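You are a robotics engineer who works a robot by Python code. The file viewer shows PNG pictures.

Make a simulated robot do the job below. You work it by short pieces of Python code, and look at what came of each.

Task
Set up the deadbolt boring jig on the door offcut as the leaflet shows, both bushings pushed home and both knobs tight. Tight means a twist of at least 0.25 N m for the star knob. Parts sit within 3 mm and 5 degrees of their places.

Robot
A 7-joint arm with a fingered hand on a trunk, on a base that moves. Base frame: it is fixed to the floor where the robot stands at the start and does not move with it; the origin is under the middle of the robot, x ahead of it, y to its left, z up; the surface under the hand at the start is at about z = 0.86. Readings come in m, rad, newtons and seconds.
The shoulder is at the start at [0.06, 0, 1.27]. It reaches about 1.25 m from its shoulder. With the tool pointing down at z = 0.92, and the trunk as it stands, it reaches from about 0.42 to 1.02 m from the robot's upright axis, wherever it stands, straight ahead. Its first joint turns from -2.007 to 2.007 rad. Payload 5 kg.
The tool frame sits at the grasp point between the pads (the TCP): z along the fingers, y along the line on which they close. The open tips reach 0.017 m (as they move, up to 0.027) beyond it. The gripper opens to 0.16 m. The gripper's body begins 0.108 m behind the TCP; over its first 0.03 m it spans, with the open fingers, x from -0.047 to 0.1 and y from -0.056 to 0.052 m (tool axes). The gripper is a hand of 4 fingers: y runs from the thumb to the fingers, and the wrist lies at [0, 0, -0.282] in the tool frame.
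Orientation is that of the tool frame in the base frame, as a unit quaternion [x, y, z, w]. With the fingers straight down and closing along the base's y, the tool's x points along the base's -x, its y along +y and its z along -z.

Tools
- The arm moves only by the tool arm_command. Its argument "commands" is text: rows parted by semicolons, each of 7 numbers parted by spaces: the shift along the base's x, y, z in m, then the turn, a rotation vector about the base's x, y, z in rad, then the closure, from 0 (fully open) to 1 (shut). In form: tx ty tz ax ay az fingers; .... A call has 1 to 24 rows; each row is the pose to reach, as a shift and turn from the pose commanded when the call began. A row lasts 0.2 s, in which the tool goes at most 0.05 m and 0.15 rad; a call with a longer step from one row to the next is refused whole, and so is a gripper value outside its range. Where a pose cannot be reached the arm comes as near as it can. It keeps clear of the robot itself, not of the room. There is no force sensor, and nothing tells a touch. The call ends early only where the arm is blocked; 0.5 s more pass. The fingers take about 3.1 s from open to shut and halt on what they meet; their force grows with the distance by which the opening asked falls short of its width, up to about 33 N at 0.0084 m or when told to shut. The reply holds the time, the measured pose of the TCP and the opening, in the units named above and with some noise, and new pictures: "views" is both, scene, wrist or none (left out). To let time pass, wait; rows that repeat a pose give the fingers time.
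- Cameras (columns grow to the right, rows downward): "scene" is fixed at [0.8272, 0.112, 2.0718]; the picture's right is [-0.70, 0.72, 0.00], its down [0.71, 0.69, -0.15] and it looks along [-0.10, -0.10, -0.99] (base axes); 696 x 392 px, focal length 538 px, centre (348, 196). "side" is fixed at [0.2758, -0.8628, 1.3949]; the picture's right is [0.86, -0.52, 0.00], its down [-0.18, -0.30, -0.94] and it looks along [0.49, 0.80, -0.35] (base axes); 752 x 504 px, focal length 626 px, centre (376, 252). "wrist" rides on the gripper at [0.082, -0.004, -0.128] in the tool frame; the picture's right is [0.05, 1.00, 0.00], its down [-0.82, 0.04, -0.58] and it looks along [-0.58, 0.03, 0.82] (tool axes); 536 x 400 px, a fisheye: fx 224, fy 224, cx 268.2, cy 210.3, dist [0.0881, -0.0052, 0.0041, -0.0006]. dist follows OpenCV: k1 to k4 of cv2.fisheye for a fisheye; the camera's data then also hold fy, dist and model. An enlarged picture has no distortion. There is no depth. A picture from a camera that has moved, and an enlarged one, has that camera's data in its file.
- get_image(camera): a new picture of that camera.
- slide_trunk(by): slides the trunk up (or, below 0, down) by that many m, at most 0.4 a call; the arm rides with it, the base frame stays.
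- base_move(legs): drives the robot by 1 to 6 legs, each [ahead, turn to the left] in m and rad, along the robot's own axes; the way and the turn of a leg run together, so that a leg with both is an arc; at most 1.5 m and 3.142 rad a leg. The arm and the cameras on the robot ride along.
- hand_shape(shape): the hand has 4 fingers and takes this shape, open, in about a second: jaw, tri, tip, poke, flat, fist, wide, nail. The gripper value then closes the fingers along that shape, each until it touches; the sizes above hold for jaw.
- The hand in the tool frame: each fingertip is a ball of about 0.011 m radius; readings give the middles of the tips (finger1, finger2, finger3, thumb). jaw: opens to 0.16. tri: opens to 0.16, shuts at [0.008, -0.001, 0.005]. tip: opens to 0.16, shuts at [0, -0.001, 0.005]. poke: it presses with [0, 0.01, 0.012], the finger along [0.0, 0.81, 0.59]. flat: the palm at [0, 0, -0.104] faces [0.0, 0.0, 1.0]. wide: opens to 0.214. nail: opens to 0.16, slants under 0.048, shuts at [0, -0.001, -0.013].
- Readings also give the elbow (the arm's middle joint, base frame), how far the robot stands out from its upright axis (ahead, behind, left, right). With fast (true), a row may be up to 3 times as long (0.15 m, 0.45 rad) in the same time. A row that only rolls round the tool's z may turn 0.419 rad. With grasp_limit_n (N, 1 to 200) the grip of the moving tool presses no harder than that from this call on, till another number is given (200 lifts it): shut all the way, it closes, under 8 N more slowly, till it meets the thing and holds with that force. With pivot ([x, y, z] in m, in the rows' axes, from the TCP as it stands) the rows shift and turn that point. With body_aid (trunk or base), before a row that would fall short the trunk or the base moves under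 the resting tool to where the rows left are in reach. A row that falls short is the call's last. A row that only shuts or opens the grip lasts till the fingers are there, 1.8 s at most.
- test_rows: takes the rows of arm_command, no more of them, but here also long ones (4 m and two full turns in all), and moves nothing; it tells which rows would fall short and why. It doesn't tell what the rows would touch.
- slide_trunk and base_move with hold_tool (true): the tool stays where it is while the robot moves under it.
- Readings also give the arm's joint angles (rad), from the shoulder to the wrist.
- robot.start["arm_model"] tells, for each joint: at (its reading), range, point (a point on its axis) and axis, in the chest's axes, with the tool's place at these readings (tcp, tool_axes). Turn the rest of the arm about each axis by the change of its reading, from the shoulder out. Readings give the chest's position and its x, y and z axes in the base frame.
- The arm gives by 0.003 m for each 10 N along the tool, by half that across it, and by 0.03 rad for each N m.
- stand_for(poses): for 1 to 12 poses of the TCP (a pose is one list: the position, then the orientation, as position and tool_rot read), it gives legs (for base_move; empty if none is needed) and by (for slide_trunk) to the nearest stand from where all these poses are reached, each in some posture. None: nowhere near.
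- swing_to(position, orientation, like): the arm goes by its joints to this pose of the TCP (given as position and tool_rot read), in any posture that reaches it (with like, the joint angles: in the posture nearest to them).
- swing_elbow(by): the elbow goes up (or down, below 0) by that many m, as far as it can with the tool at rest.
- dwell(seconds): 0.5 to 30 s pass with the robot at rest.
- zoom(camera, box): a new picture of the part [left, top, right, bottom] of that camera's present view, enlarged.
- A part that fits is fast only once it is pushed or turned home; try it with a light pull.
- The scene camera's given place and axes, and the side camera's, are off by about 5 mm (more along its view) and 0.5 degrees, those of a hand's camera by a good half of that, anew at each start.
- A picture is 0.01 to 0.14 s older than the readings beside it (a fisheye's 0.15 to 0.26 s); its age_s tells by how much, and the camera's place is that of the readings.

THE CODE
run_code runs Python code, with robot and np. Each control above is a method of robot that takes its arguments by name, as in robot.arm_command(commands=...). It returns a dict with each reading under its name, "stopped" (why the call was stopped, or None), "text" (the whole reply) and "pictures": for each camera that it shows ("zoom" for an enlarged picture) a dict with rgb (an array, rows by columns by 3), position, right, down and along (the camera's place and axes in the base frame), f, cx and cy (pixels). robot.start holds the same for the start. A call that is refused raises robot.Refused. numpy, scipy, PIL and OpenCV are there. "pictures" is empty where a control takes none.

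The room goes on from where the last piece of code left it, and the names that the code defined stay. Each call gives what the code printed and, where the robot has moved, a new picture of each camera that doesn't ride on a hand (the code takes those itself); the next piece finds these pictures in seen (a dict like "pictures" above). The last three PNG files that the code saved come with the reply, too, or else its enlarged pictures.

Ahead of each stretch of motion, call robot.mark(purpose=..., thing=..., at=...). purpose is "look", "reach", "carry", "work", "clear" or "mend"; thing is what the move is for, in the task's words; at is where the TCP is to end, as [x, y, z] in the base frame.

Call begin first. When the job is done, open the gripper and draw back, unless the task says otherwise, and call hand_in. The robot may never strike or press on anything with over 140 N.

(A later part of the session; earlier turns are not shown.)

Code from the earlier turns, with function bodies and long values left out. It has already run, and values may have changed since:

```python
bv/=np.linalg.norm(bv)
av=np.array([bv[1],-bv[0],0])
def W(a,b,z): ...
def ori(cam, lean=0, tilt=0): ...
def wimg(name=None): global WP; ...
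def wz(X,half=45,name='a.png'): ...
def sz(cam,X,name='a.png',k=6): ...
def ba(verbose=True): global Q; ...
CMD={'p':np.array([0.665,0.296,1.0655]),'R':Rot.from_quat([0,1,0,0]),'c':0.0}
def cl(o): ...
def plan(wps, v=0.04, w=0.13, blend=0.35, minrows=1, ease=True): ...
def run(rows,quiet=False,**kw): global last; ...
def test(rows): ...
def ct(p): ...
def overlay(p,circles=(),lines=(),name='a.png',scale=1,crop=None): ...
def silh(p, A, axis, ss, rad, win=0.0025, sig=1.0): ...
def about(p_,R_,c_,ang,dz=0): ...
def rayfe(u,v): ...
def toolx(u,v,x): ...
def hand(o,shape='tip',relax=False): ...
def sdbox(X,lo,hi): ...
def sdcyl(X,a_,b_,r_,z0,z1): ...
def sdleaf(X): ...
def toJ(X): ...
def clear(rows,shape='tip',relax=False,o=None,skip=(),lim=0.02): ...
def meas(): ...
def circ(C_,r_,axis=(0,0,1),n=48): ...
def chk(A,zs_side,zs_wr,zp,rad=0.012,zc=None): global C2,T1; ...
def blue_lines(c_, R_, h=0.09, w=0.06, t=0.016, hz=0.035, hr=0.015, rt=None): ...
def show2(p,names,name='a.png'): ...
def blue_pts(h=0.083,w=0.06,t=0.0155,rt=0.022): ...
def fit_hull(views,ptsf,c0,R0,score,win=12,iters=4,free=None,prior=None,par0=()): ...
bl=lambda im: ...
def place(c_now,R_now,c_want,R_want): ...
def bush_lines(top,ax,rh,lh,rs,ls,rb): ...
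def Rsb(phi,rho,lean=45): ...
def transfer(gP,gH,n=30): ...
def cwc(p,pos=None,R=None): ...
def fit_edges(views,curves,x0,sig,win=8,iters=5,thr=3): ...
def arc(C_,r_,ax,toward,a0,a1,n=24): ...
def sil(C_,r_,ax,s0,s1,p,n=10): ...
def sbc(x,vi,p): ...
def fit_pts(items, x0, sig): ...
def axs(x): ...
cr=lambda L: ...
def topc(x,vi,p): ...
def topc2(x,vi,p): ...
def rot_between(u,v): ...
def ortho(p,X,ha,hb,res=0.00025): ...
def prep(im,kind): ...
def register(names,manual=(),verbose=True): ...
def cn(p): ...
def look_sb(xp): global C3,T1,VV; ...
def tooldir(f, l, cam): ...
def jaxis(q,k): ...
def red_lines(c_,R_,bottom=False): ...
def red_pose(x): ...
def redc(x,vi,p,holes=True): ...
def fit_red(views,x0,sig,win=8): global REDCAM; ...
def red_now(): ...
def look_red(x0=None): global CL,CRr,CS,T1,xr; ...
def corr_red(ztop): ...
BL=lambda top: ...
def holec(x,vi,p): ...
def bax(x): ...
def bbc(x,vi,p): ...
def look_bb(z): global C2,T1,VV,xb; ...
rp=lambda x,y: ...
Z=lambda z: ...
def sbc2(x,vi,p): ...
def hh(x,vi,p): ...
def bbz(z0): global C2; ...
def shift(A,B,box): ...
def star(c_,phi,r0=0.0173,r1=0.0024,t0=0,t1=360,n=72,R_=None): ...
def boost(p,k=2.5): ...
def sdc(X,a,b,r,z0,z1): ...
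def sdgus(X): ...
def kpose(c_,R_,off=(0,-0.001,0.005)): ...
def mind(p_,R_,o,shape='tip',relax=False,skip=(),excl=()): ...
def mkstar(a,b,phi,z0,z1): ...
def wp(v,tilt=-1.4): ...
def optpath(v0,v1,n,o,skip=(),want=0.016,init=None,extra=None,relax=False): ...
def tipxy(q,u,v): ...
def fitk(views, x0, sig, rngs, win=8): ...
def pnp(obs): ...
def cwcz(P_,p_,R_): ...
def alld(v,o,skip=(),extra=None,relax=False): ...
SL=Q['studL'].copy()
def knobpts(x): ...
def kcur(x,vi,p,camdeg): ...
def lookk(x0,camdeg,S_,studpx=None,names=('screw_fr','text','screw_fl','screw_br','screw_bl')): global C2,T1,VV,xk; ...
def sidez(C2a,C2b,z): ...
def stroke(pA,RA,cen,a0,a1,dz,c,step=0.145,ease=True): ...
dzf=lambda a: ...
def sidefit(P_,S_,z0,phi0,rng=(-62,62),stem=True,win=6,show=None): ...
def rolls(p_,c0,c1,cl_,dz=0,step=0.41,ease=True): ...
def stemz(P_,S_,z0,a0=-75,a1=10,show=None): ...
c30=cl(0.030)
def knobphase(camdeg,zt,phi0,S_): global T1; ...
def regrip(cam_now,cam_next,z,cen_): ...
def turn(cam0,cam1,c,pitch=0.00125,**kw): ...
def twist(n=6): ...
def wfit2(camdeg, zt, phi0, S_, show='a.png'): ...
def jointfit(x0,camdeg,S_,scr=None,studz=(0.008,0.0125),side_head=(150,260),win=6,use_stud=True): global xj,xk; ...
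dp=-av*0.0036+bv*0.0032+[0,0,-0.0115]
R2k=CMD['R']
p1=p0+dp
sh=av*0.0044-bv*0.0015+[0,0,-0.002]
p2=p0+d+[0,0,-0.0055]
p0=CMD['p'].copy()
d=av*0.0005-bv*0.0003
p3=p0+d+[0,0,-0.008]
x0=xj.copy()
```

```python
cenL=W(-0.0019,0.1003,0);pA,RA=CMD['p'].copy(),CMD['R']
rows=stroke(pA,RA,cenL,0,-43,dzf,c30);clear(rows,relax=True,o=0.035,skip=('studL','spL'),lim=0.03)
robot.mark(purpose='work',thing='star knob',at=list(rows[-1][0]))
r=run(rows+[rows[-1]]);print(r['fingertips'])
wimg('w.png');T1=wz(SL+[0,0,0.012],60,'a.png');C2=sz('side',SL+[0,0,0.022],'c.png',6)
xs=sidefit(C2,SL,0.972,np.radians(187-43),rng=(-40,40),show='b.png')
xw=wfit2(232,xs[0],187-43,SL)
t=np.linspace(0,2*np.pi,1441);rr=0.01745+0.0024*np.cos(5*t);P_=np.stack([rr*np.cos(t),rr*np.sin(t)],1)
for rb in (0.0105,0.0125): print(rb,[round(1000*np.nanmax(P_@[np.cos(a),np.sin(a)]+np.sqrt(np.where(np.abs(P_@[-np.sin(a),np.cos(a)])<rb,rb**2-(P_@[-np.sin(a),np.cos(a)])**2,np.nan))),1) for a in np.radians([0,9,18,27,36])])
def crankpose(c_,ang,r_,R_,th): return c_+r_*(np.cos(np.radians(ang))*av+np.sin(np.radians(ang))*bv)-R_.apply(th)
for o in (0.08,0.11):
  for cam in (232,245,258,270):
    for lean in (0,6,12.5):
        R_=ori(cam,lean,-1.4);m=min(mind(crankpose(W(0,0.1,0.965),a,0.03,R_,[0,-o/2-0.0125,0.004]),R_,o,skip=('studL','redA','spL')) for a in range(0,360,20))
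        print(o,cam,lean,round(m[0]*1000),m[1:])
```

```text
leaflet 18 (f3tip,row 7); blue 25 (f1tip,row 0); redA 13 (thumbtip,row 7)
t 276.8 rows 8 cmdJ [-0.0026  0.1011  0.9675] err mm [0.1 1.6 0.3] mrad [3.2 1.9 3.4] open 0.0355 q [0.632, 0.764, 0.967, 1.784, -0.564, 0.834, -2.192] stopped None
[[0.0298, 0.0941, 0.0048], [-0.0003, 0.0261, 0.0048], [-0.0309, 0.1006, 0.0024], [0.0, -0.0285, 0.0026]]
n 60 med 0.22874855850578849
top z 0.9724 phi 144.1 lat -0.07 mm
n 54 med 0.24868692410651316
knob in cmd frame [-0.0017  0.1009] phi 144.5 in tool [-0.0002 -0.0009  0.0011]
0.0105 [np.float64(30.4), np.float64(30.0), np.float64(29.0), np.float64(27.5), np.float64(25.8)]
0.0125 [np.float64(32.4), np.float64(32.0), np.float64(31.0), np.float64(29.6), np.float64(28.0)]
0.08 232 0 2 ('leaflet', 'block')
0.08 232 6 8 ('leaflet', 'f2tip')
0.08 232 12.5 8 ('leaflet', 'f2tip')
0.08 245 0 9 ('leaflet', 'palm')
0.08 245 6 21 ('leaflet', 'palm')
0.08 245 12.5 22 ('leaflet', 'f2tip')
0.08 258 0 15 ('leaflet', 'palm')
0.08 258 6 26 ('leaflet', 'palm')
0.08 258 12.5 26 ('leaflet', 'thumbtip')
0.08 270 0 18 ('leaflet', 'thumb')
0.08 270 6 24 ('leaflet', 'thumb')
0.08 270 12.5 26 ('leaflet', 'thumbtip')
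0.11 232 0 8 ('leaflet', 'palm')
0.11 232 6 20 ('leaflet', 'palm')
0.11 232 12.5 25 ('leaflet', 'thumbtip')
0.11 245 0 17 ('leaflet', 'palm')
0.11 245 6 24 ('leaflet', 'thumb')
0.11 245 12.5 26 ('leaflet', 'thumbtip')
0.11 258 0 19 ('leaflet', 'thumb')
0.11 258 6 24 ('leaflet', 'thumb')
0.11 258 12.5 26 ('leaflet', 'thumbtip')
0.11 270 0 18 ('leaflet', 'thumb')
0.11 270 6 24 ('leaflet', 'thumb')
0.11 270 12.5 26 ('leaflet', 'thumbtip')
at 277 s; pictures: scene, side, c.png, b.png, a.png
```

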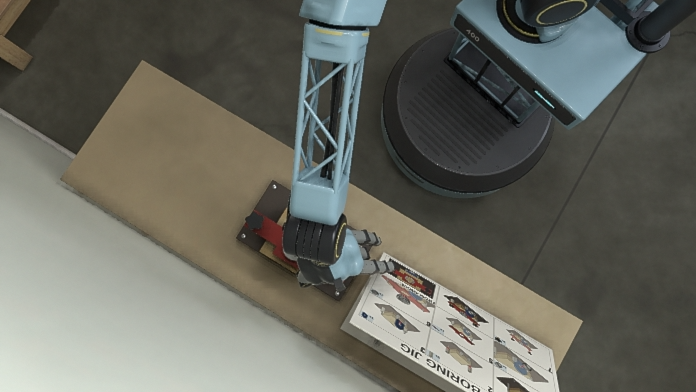

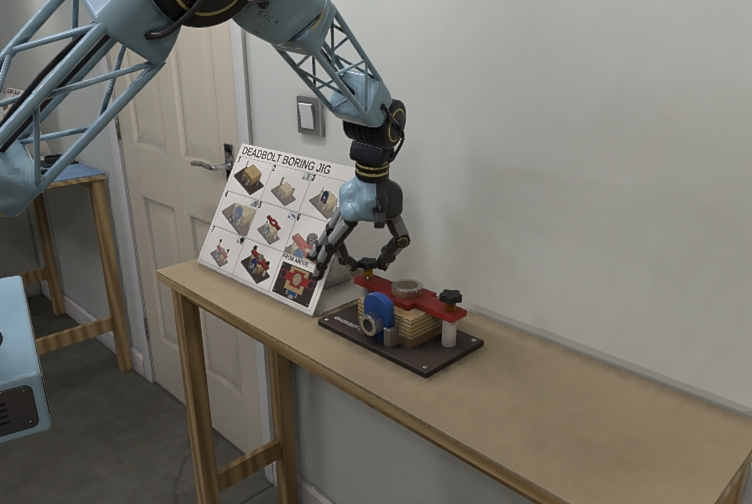

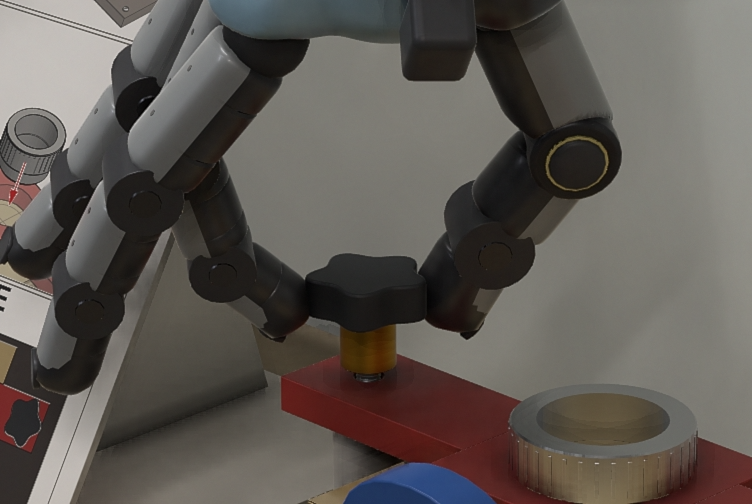

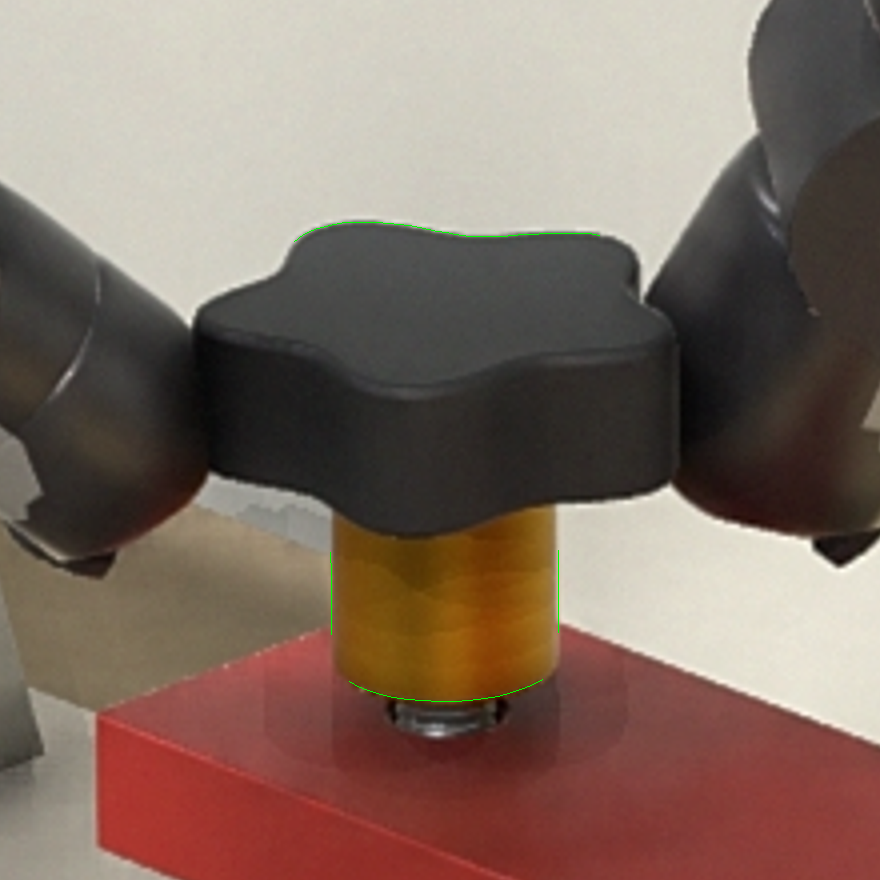

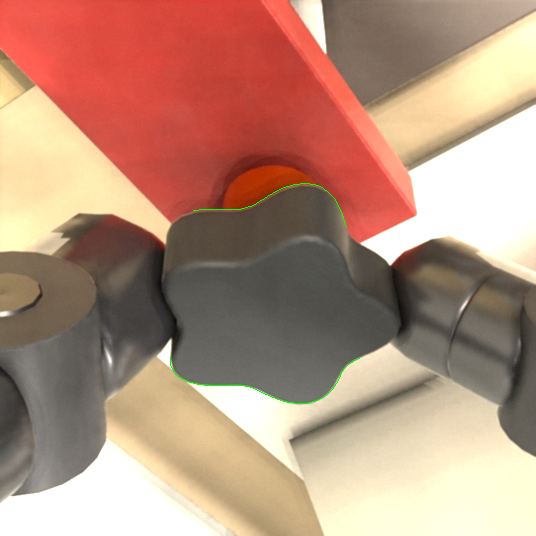

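```python
c110=cl(0.11);Rc=ori(240,10,-1.4);TB=np.array([-0.001,-0.0675,0.004])
phiL=144.3;ang=phiL+180
kcL=W(-0.0017,0.1007,0.9672)
pS=crankpose(kcL,ang,0.0345,Rc,TB)
rows=[(CMD['p'],CMD['R'],c110)]
sav=dict(CMD);CMD['c']=c110;rows+=plan([(pS,Rc,c110)],v=0.016);CMD.update(sav)
clear(rows,o=0.11,skip=('studL','spL'),lim=0.03);print(len(rows))
robot.mark(purpose='reach',thing='star knob',at=list(pS))
r=run(rows[:1]);print(r['fingertips'])
r=run(rows[1:]+[rows[-1]]);print(r['fingertips'])
wimg('w.png');T1=wz(SL+[0,0,0.012],70,'a.png');C2=sz('side',SL+[0,0,0.022],'c.png',6)
```

```text
leaflet 19 (f2tip,row 0); wood 25 (thumbtip,row 0); redA 18 (thumbtip,row 5); redM 24 (thumbtip,row 0)
5
t 279.1 rows 1 cmdJ [-0.0026  0.1011  0.9675] err mm [ 1.1 -2.  -0.5] mrad [2.2 3.9 0.8] open 0.1098 q [0.632, 0.764, 0.965, 1.785, -0.565, 0.834, -2.192] stopped None
[[0.0298, 0.1245, -0.0143], [-0.001, 0.0645, 0.0073], [-0.0305, 0.1253, -0.0142], [-0.0001, -0.0673, 0.0039]]
t 280.5 rows 5 cmdJ [-0.033   0.1126  0.9726] err mm [-0.7 -0.2  0.6] mrad [ 0.8  0.1 -5.1] open 0.1104 q [0.653, 0.738, 1.009, 1.841, -0.593, 0.871, -2.264] stopped None
[[0.0298, 0.1258, -0.0157], [-0.001, 0.0645, 0.0073], [-0.0305, 0.1253, -0.0142], [-0.0001, -0.0673, 0.0039]]
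at 280 s; pictures: scene, side, w.png, a.png, c.png
```

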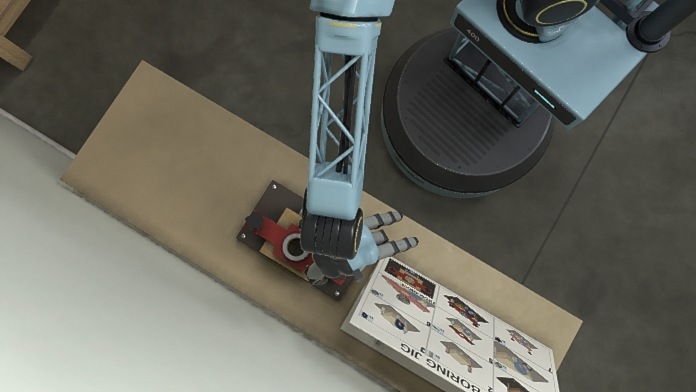

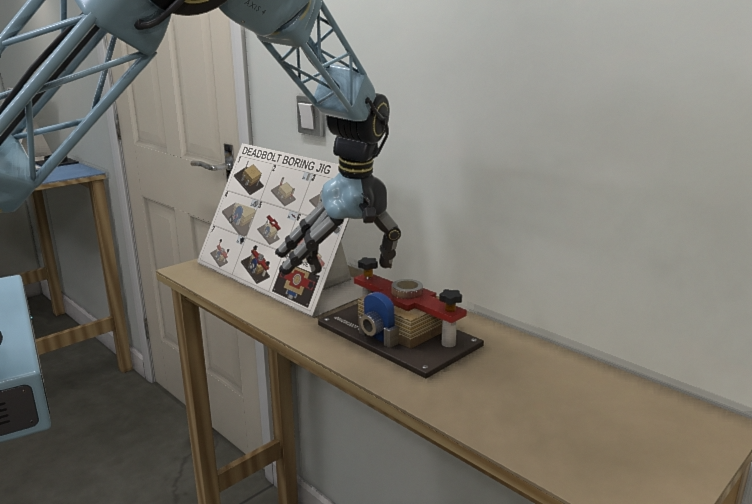

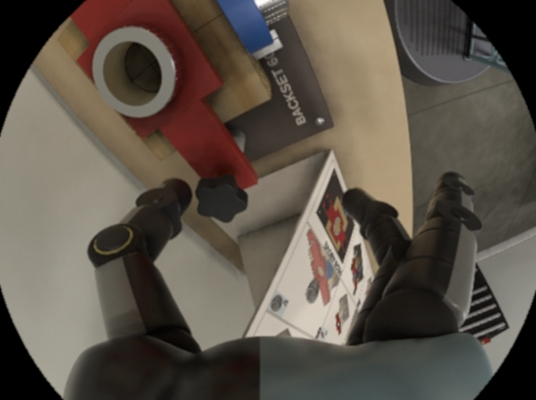

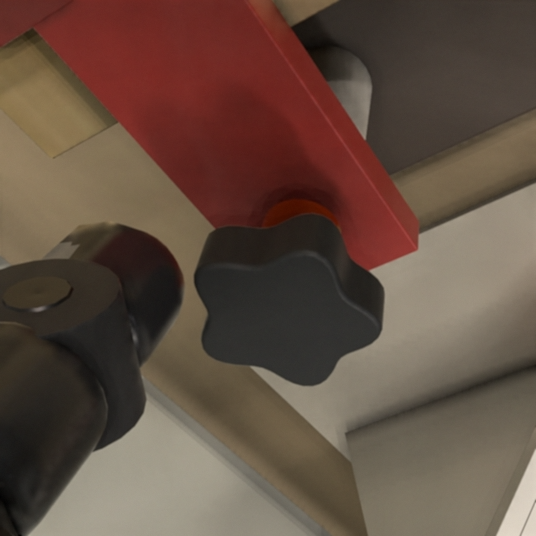

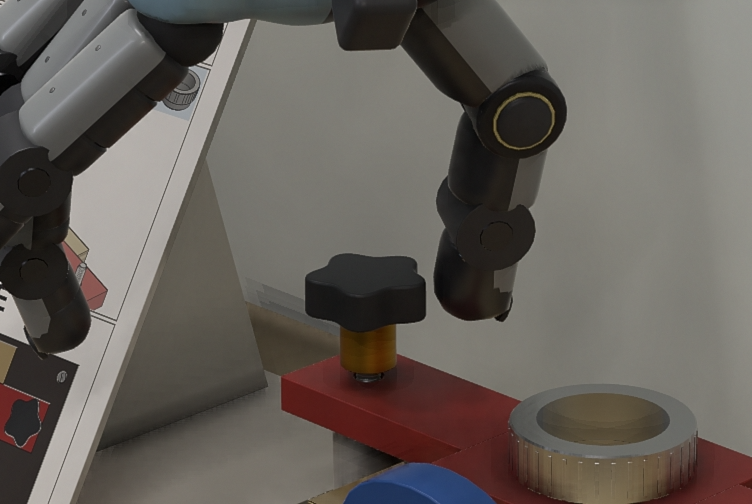

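```python
xw=wfit2(240,0.9724,144.3,SL,show='b.png')
kcL=W(xw[0],xw[1],0.9672)
def crank(ang0,turns,r0,r1,z0,n=18,lead=2):
    rows=[];N=int(round(turns*n))
    for i in range(1,N+1):
        a=ang0-360*i/n;rr=r0+(r1-r0)*min(1,i/lead)
        rows.append((crankpose(kcL*[1,1,0]+[0,0,z0-0.00125*i/n],a,rr,Rc,TB),Rc,c110))
    return rows
rows=[(crankpose(kcL,ang,0.031,Rc,TB),Rc,c110)]+crank(ang,1,0.031,0.0303,0.9672)
clear(rows,o=0.11,skip=('studL','spL'),lim=0.03);test(rows)
robot.mark(purpose='work',thing='star knob',at=list(rows[-1][0]))
r=run(rows);print(r['fingertips'])
wimg('w.png');T1=wz(SL+[0,0,0.012],70,'a.png');C2=sz('side',SL+[0,0,0.022],'c.png',6)
xw=wfit2(240,0.9712,144.3,SL,show=None)
xs=sidefit(C2,SL,0.9712,xw[2],rng=(-40,40),show='b.png')
```

```text
n 54 med 0.5260353708089851
knob in cmd frame [-0.0009  0.1008] phi 144.9 in tool [-0.0048 -0.0339  0.0063]
leaflet 24 (thumbtip,row 12); redA 16 (thumbtip,row 19)
every row is in reach
fingertips at the last pose, as now bent (base frame): [[0.671, 0.1, 0.983], [0.738, 0.115, 0.965], [0.688, 0.156, 0.994], [0.864, 0.077, 0.965]]
t 284.7 rows 19 cmdJ [-0.0356  0.1151  0.9713] err mm [-1.   0.5  0.6] mrad [-2.4 -2.6 -2.5] open 0.1113 q [0.651, 0.733, 1.005, 1.852, -0.59, 0.862, -2.265] stopped None
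[[0.0298, 0.1258, -0.0157], [-0.001, 0.0645, 0.0073], [-0.0305, 0.1253, -0.0142], [-0.0004, -0.0691, 0.0042]]
n 53 med 0.23613889697562773
knob in cmd frame [0.0002 0.1021] phi 171.4 in tool [-0.0054 -0.0377  0.0063]
n 60 med 0.24486867238476537
top z 0.9720 phi 172.0 lat -0.01 mm
at 285 s; pictures: scene, side, a.png, c.png, b.png
```

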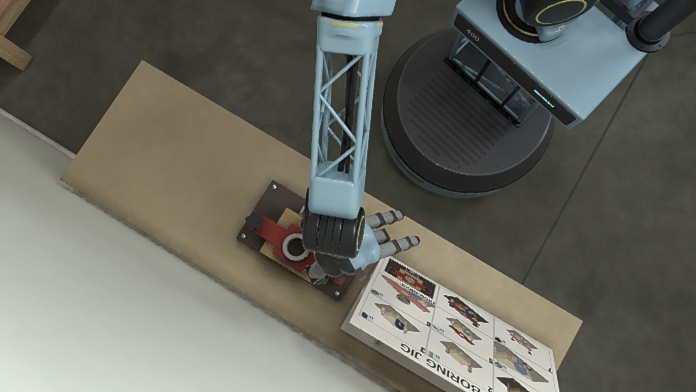

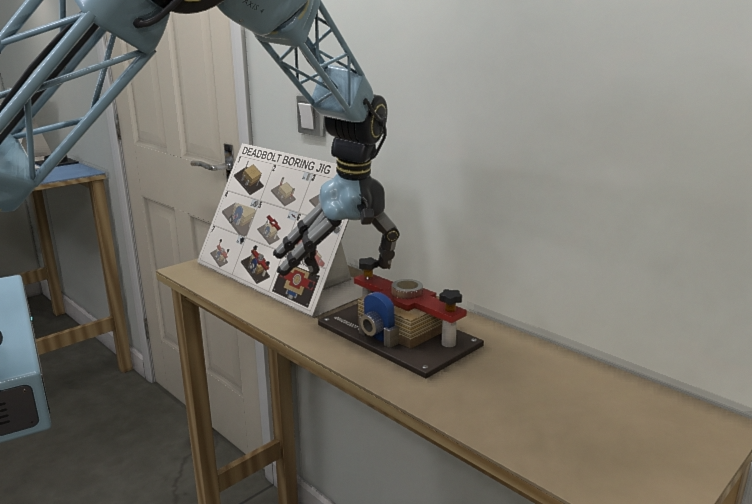

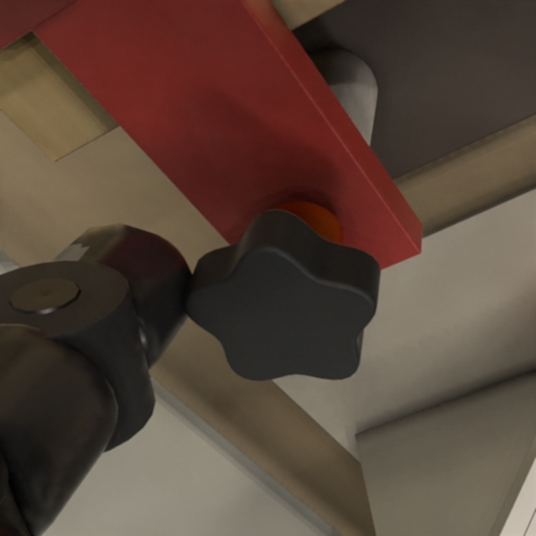

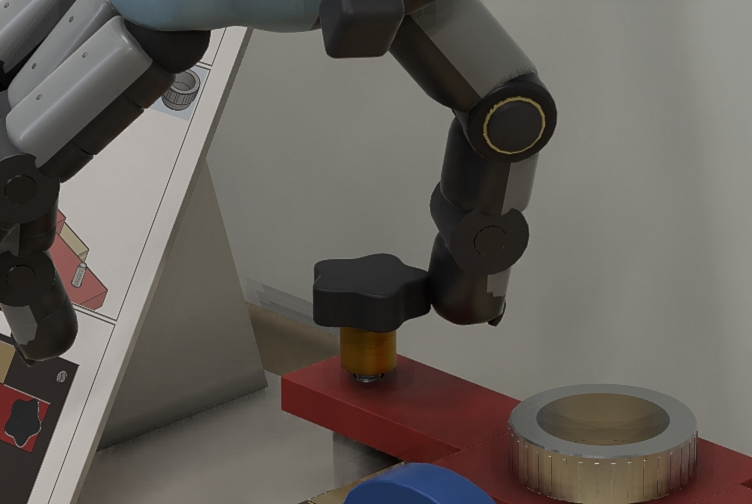

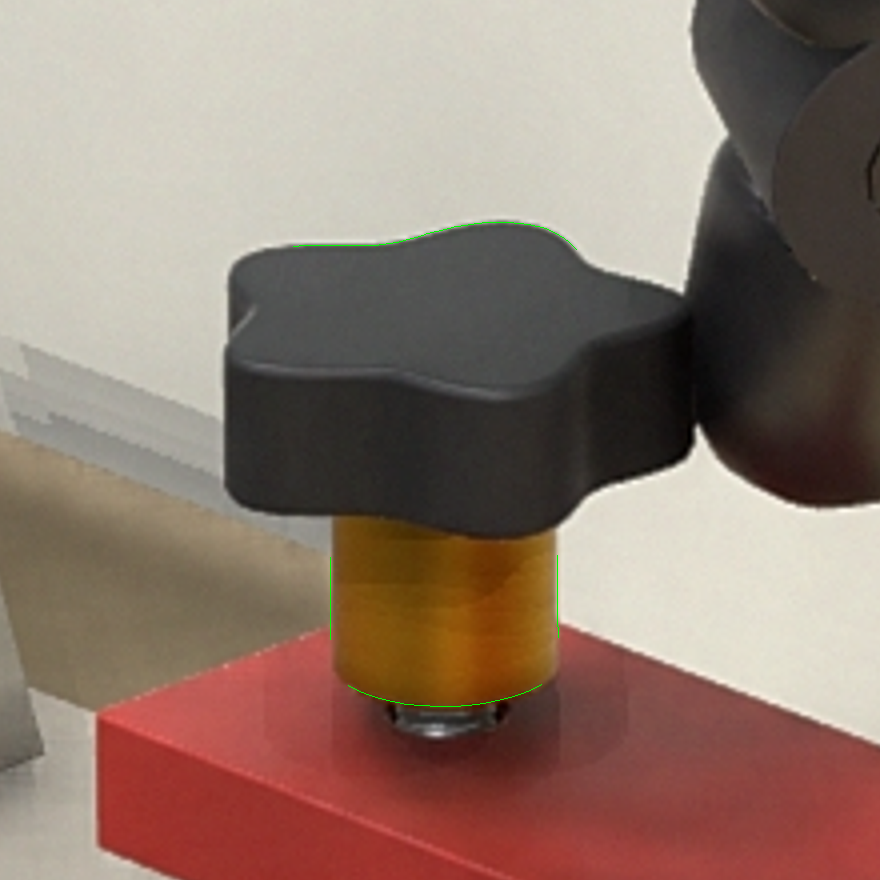

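```python
kcL=W(-0.0006,0.1011,0.9672)
rows=crank(ang,1,0.0303,0.0268,0.9668,lead=1)
r=run(rows);print(r['fingertips'])
wimg('w.png');T1=wz(SL+[0,0,0.012],70,'a.png');C2=sz('side',SL+[0,0,0.022],'c.png',6)
xw=wfit2(240,0.971,144.3,SL,show=None)
xs=sidefit(C2,SL,0.971,xw[2],rng=(-40,40),show='b.png')
```

```text
t 288.7 rows 18 cmdJ [-0.0382  0.1174  0.9709] err mm [ 0.4  0.6 -1.1] mrad [-0.8 -1.4 -2.4] open 0.1131 q [0.646, 0.73, 1.0, 1.855, -0.586, 0.857, -2.264] stopped None
[[0.0298, 0.1258, -0.0157], [-0.001, 0.0645, 0.0073], [-0.0305, 0.1253, -0.0142], [-0.0004, -0.0691, 0.0042]]
n 54 med 0.24601839480864496
knob in cmd frame [-0.0027  0.0998] phi 154.0 in tool [-0.0014 -0.0397  0.0053]
n 60 med 0.23991879279845552
top z 0.9710 phi 153.4 lat -0.03 mm
at 289 s; pictures: scene, side, a.png, c.png, b.png
```

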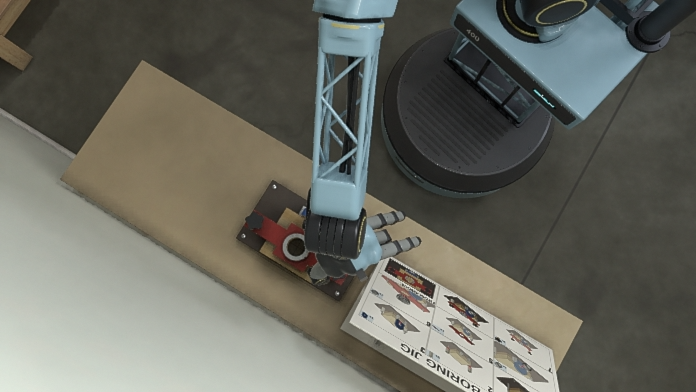

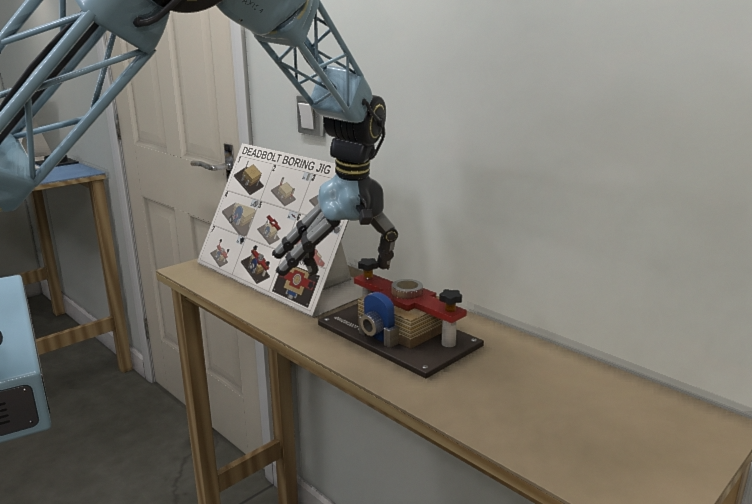

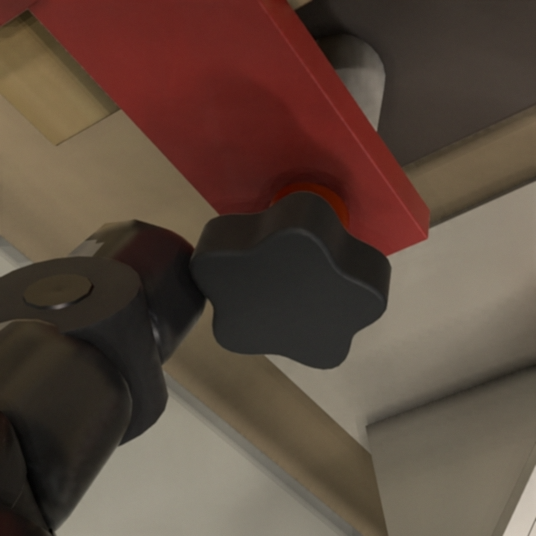

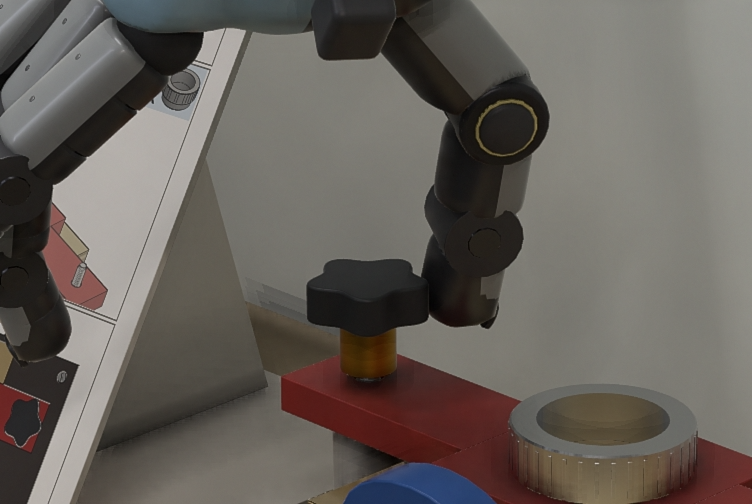

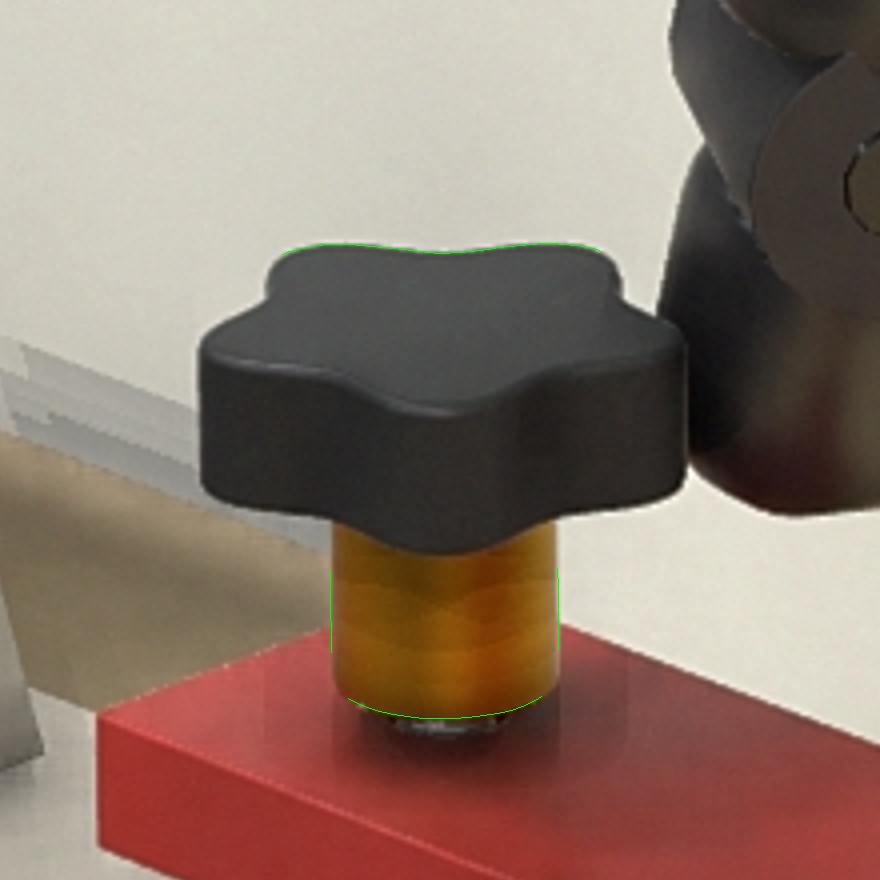

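```python
kcL=W(-0.0012,0.1008,0.9672)+0.001*(np.cos(np.radians(330))*av+np.sin(np.radians(330))*bv)
rows=crank(ang,2,0.0258,0.0258,0.9658,lead=1)
robot.mark(purpose='work',thing='star knob',at=list(rows[-1][0]))
r=run(rows);print(r['fingertips'])
wimg('w.png');T1=wz(SL+[0,0,0.012],70,'a.png');C2=sz('side',SL+[0,0,0.022],'c.png',6)
xw=wfit2(240,0.9687,150,SL,show=None)
xs=sidefit(C2,SL,0.9687,xw[2],rng=(-40,40),show='b.png')
```

```text
t 293.9 rows 24 cmdJ [-0.0832  0.1217  0.9695] err mm [-0.6 -0.3 -0.2] mrad [ -3.5  -0.1 -12.4] open 0.1098 q [0.719, 0.672, 1.038, 1.981, -0.583, 0.798, -2.234] stopped None
t 296.8 rows 12 cmdJ [-0.0387  0.1172  0.9687] err mm [ 1.1  0.5 -1.5] mrad [-0.8 -1.4 -2.4] open 0.1122 q [0.649, 0.737, 1.005, 1.859, -0.599, 0.855, -2.255] stopped None
[[0.0298, 0.1258, -0.0157], [-0.001, 0.0645, 0.0073], [-0.0305, 0.1253, -0.0142], [-0.0001, -0.0676, 0.0044]]
n 54 med 0.25055525434027603
knob in cmd frame [-0.0005  0.1031] phi 139.9 in tool [-0.0057 -0.0403  0.0061]
n 60 med 0.1963868871141793
top z 0.9689 phi 139.5 lat -0.16 mm
at 297 s; pictures: scene, side, a.png, c.png, b.png
```

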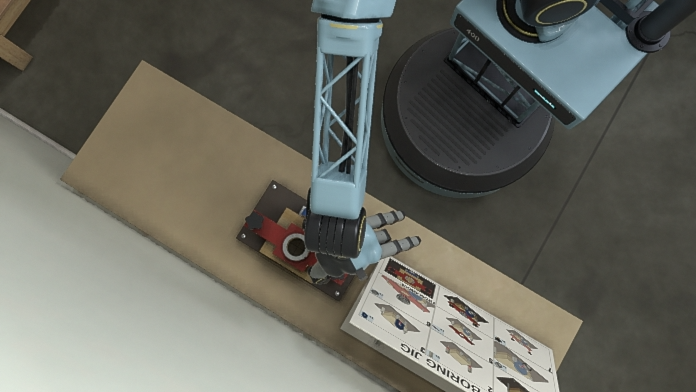

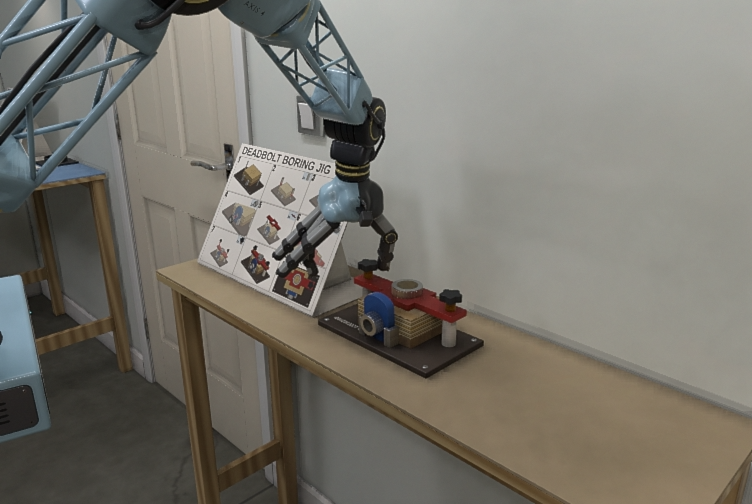

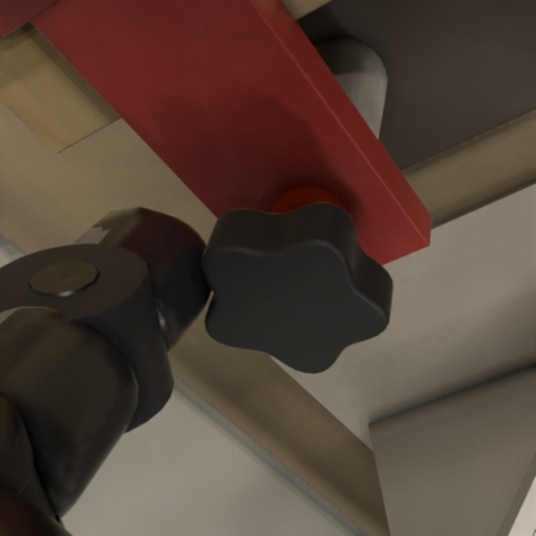

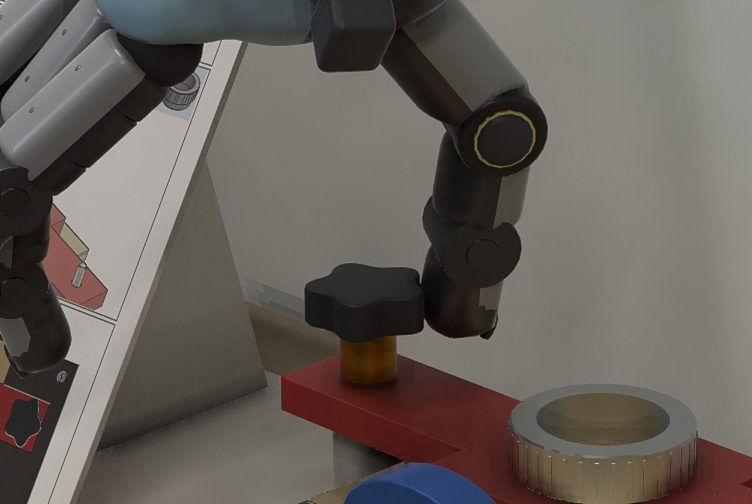

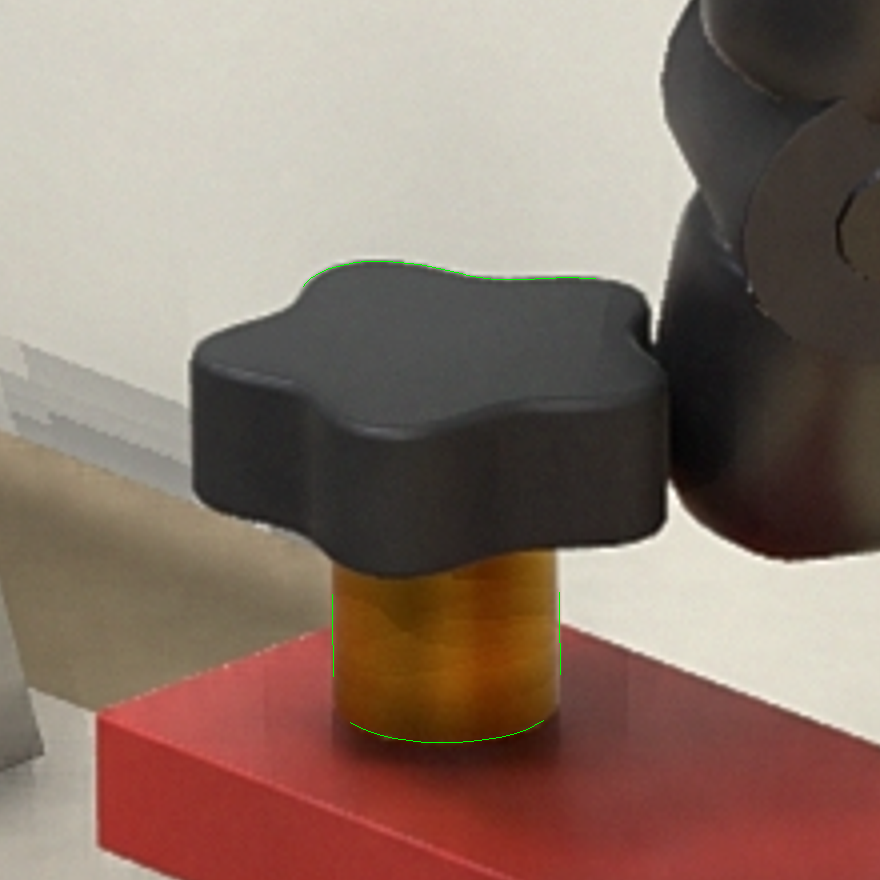

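```python
rows=crank(ang,2,0.0258,0.0258,0.9640,lead=1)
rows=[(p_+[0,0,max(0,0.9675-p_[2])],R_,c_) for p_,R_,c_ in rows]
robot.mark(purpose='work',thing='star knob',at=list(rows[-1][0]))
r=run(rows[:18]);print(r['fingertips'])
wimg();T1=wz(SL+[0,0,0.012],70,'a.png');C2=sz('side',SL+[0,0,0.022],'c.png',6)
xw=wfit2(240,0.9678,150,SL,show=None);xs=sidefit(C2,SL,0.9678,xw[2],rng=(-40,40))
r=run(rows[18:]);print(r['fingertips'])
wimg('w.png');T1=wz(SL+[0,0,0.012],70,'a.png');C2=sz('side',SL+[0,0,0.022],'c.png',6)
xw=wfit2(240,0.9672,150,SL,show=None)
xs=sidefit(C2,SL,0.9672,xw[2],rng=(-40,40),show='b.png')
```

```text
t 300.9 rows 18 cmdJ [-0.0387  0.1172  0.9681] err mm [ 0.6  1.7 -0.2] mrad [-0.8 -1.4 -2.4] open 0.1129 q [0.646, 0.733, 1.002, 1.859, -0.593, 0.853, -2.255] stopped None
[[0.0298, 0.1258, -0.0157], [-0.001, 0.0645, 0.0073], [-0.0305, 0.1253, -0.0142], [0.0003, -0.07, 0.0042]]
n 54 med 0.2019553163674303
knob in cmd frame [-0.0013  0.1008] phi 141.6 in tool [-0.0033 -0.0408  0.006 ]
n 59 med 0.02212020714993441
top z 0.9680 phi 140.8 lat -0.08 mm
t 305.0 rows 18 cmdJ [-0.0387  0.1172  0.9675] err mm [ 0.6 -0.7 -1.5] mrad [-3.6 -1.2  0.4] open 0.1128 q [0.646, 0.735, 0.995, 1.861, -0.592, 0.85, -2.262] stopped None
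[[0.0298, 0.1258, -0.0157], [-0.001, 0.0645, 0.0073], [-0.0305, 0.1253, -0.0142], [0.0003, -0.07, 0.0042]]
n 51 med 0.46262098290326603
knob in cmd frame [-0.0003  0.1031] phi 163.5 in tool [-0.0057 -0.0405  0.0064]
n 60 med 0.24233620814983467
top z 0.9675 phi 164.3 lat 0.05 mm
at 305 s; pictures: scene, side, a.png, c.png, b.png
```

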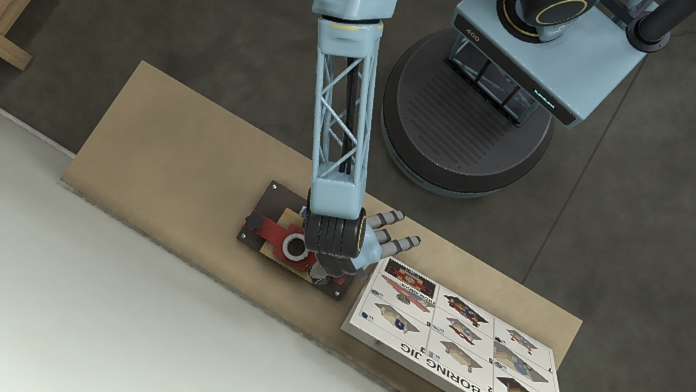

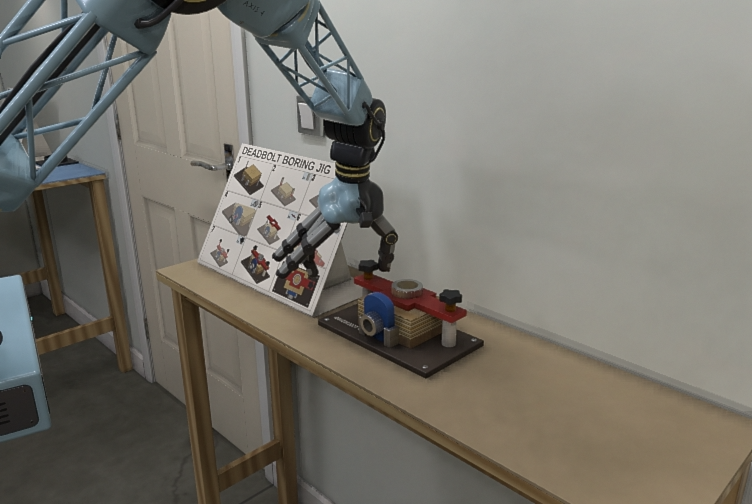

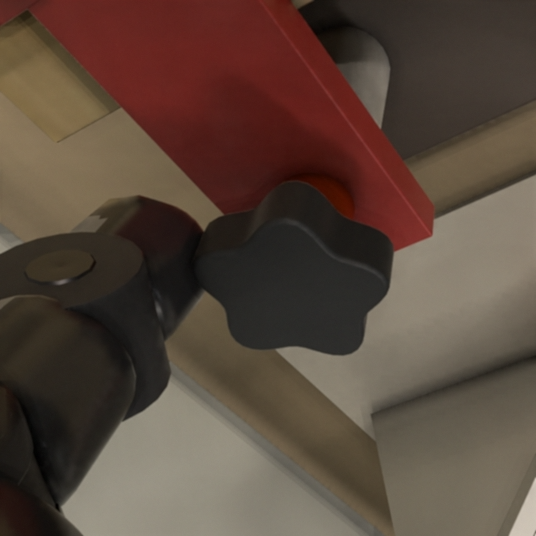

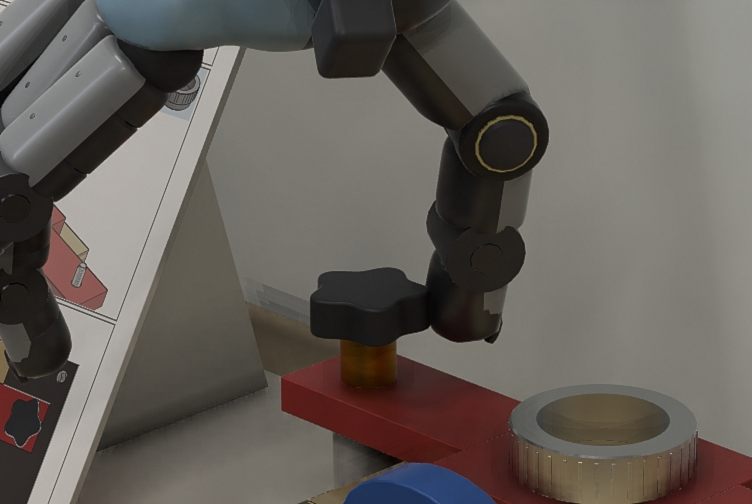

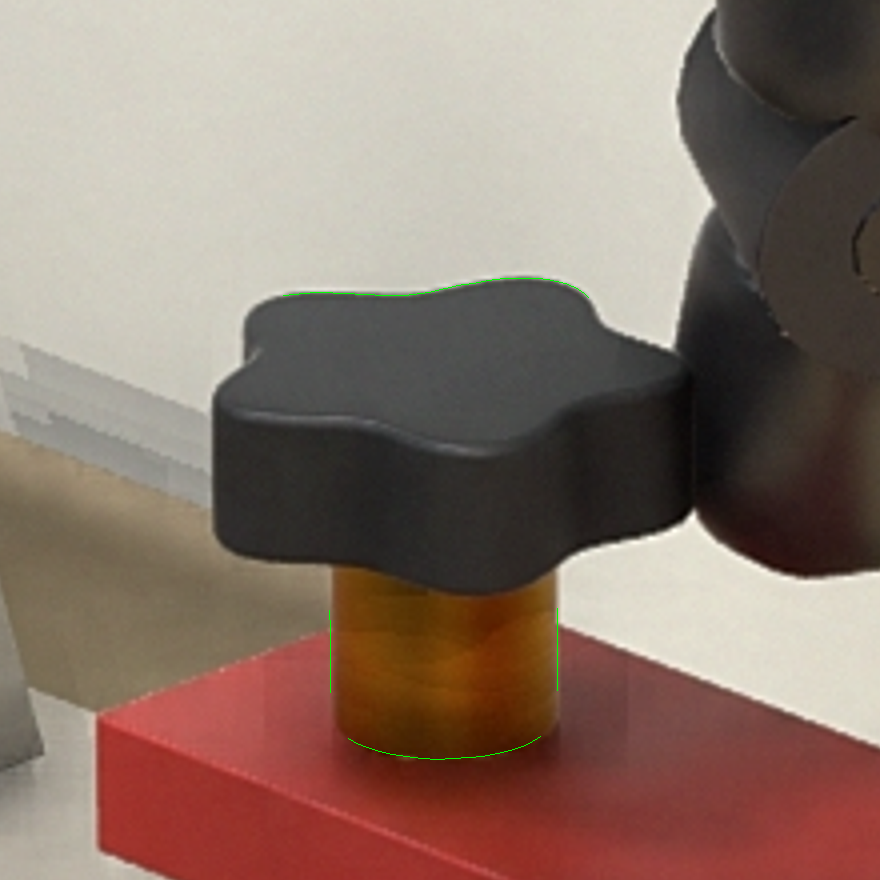

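```python
phiL=164.0;camv=272.0;Rv=ori(camv,3,-1.4);cenL=W(-0.0016,0.1005,0)
pv=kpose(cenL+[0,0,0.9618],Rv,(-0.009,0,0.005))
first=(crankpose(kcL*[1,1,0]+[0,0,0.9628],ang,0.034,Rc,TB),Rc,c110)
sav=dict(CMD);CMD['p'],CMD['R'],CMD['c']=first
rows=[first]+plan([(pv,Rv,cl(0.044))],v=0.016,w=0.1);CMD.update(sav)
clear(rows,skip=('studL','spL'),lim=0.03);test(rows)
st=[about(pv,Rv,cenL,np.radians(a))+(1.0,) for a in range(0,-49,-6)];sav=dict(CMD);CMD['p'],CMD['R']=st[0][:2];clear(st,relax=True,o=0.031,skip=('studL','spL'),lim=0.03);CMD.update(sav)
robot.mark(purpose='reach',thing='star knob',at=list(pv))
r=run(rows+[rows[-1]]);print(r['fingertips'])
wimg('w.png');T1=wz(SL+[0,0,0.012],60,'a.png');C2=sz('side',SL+[0,0,0.022],'c.png',6)
xw=wfit2(camv,0.9674,phiL,SL)
```

```text
leaflet 30 (block,row 9); wood 28 (thumbtip,row 1); redA 12 (thumbtip,row 0)
every row is in reach
fingertips at the last pose, as now bent (base frame): [[0.727, 0.017, 0.982], [0.776, 0.063, 0.96], [0.711, 0.075, 0.985], [0.906, 0.099, 0.96]]
leaflet 10 (f3tip,row 9); wood 26 (thumbtip,row 9); blue 22 (f1tip,row 0); redA 12 (thumbtip,row 7)
t 307.5 rows 10 cmdJ [-0.0012  0.0913  0.9663] err mm [-0.4  0.1 -0.2] mrad [-2.1  1.1 -0.4] open 0.0435 q [0.581, 0.857, 1.037, 1.681, -0.756, 1.101, -2.731] stopped None
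[[0.0301, 0.1193, -0.0118], [0.0001, 0.0305, 0.0058], [-0.0301, 0.1232, -0.0134], [-0.0001, -0.0355, 0.0043]]
n 54 med 0.26783949394473394
knob in cmd frame [-0.002   0.1038] phi 163.8 in tool [-0.0123  0.0002  0.0056]
at 307 s; pictures: scene, side, w.png, c.png, a.png
```

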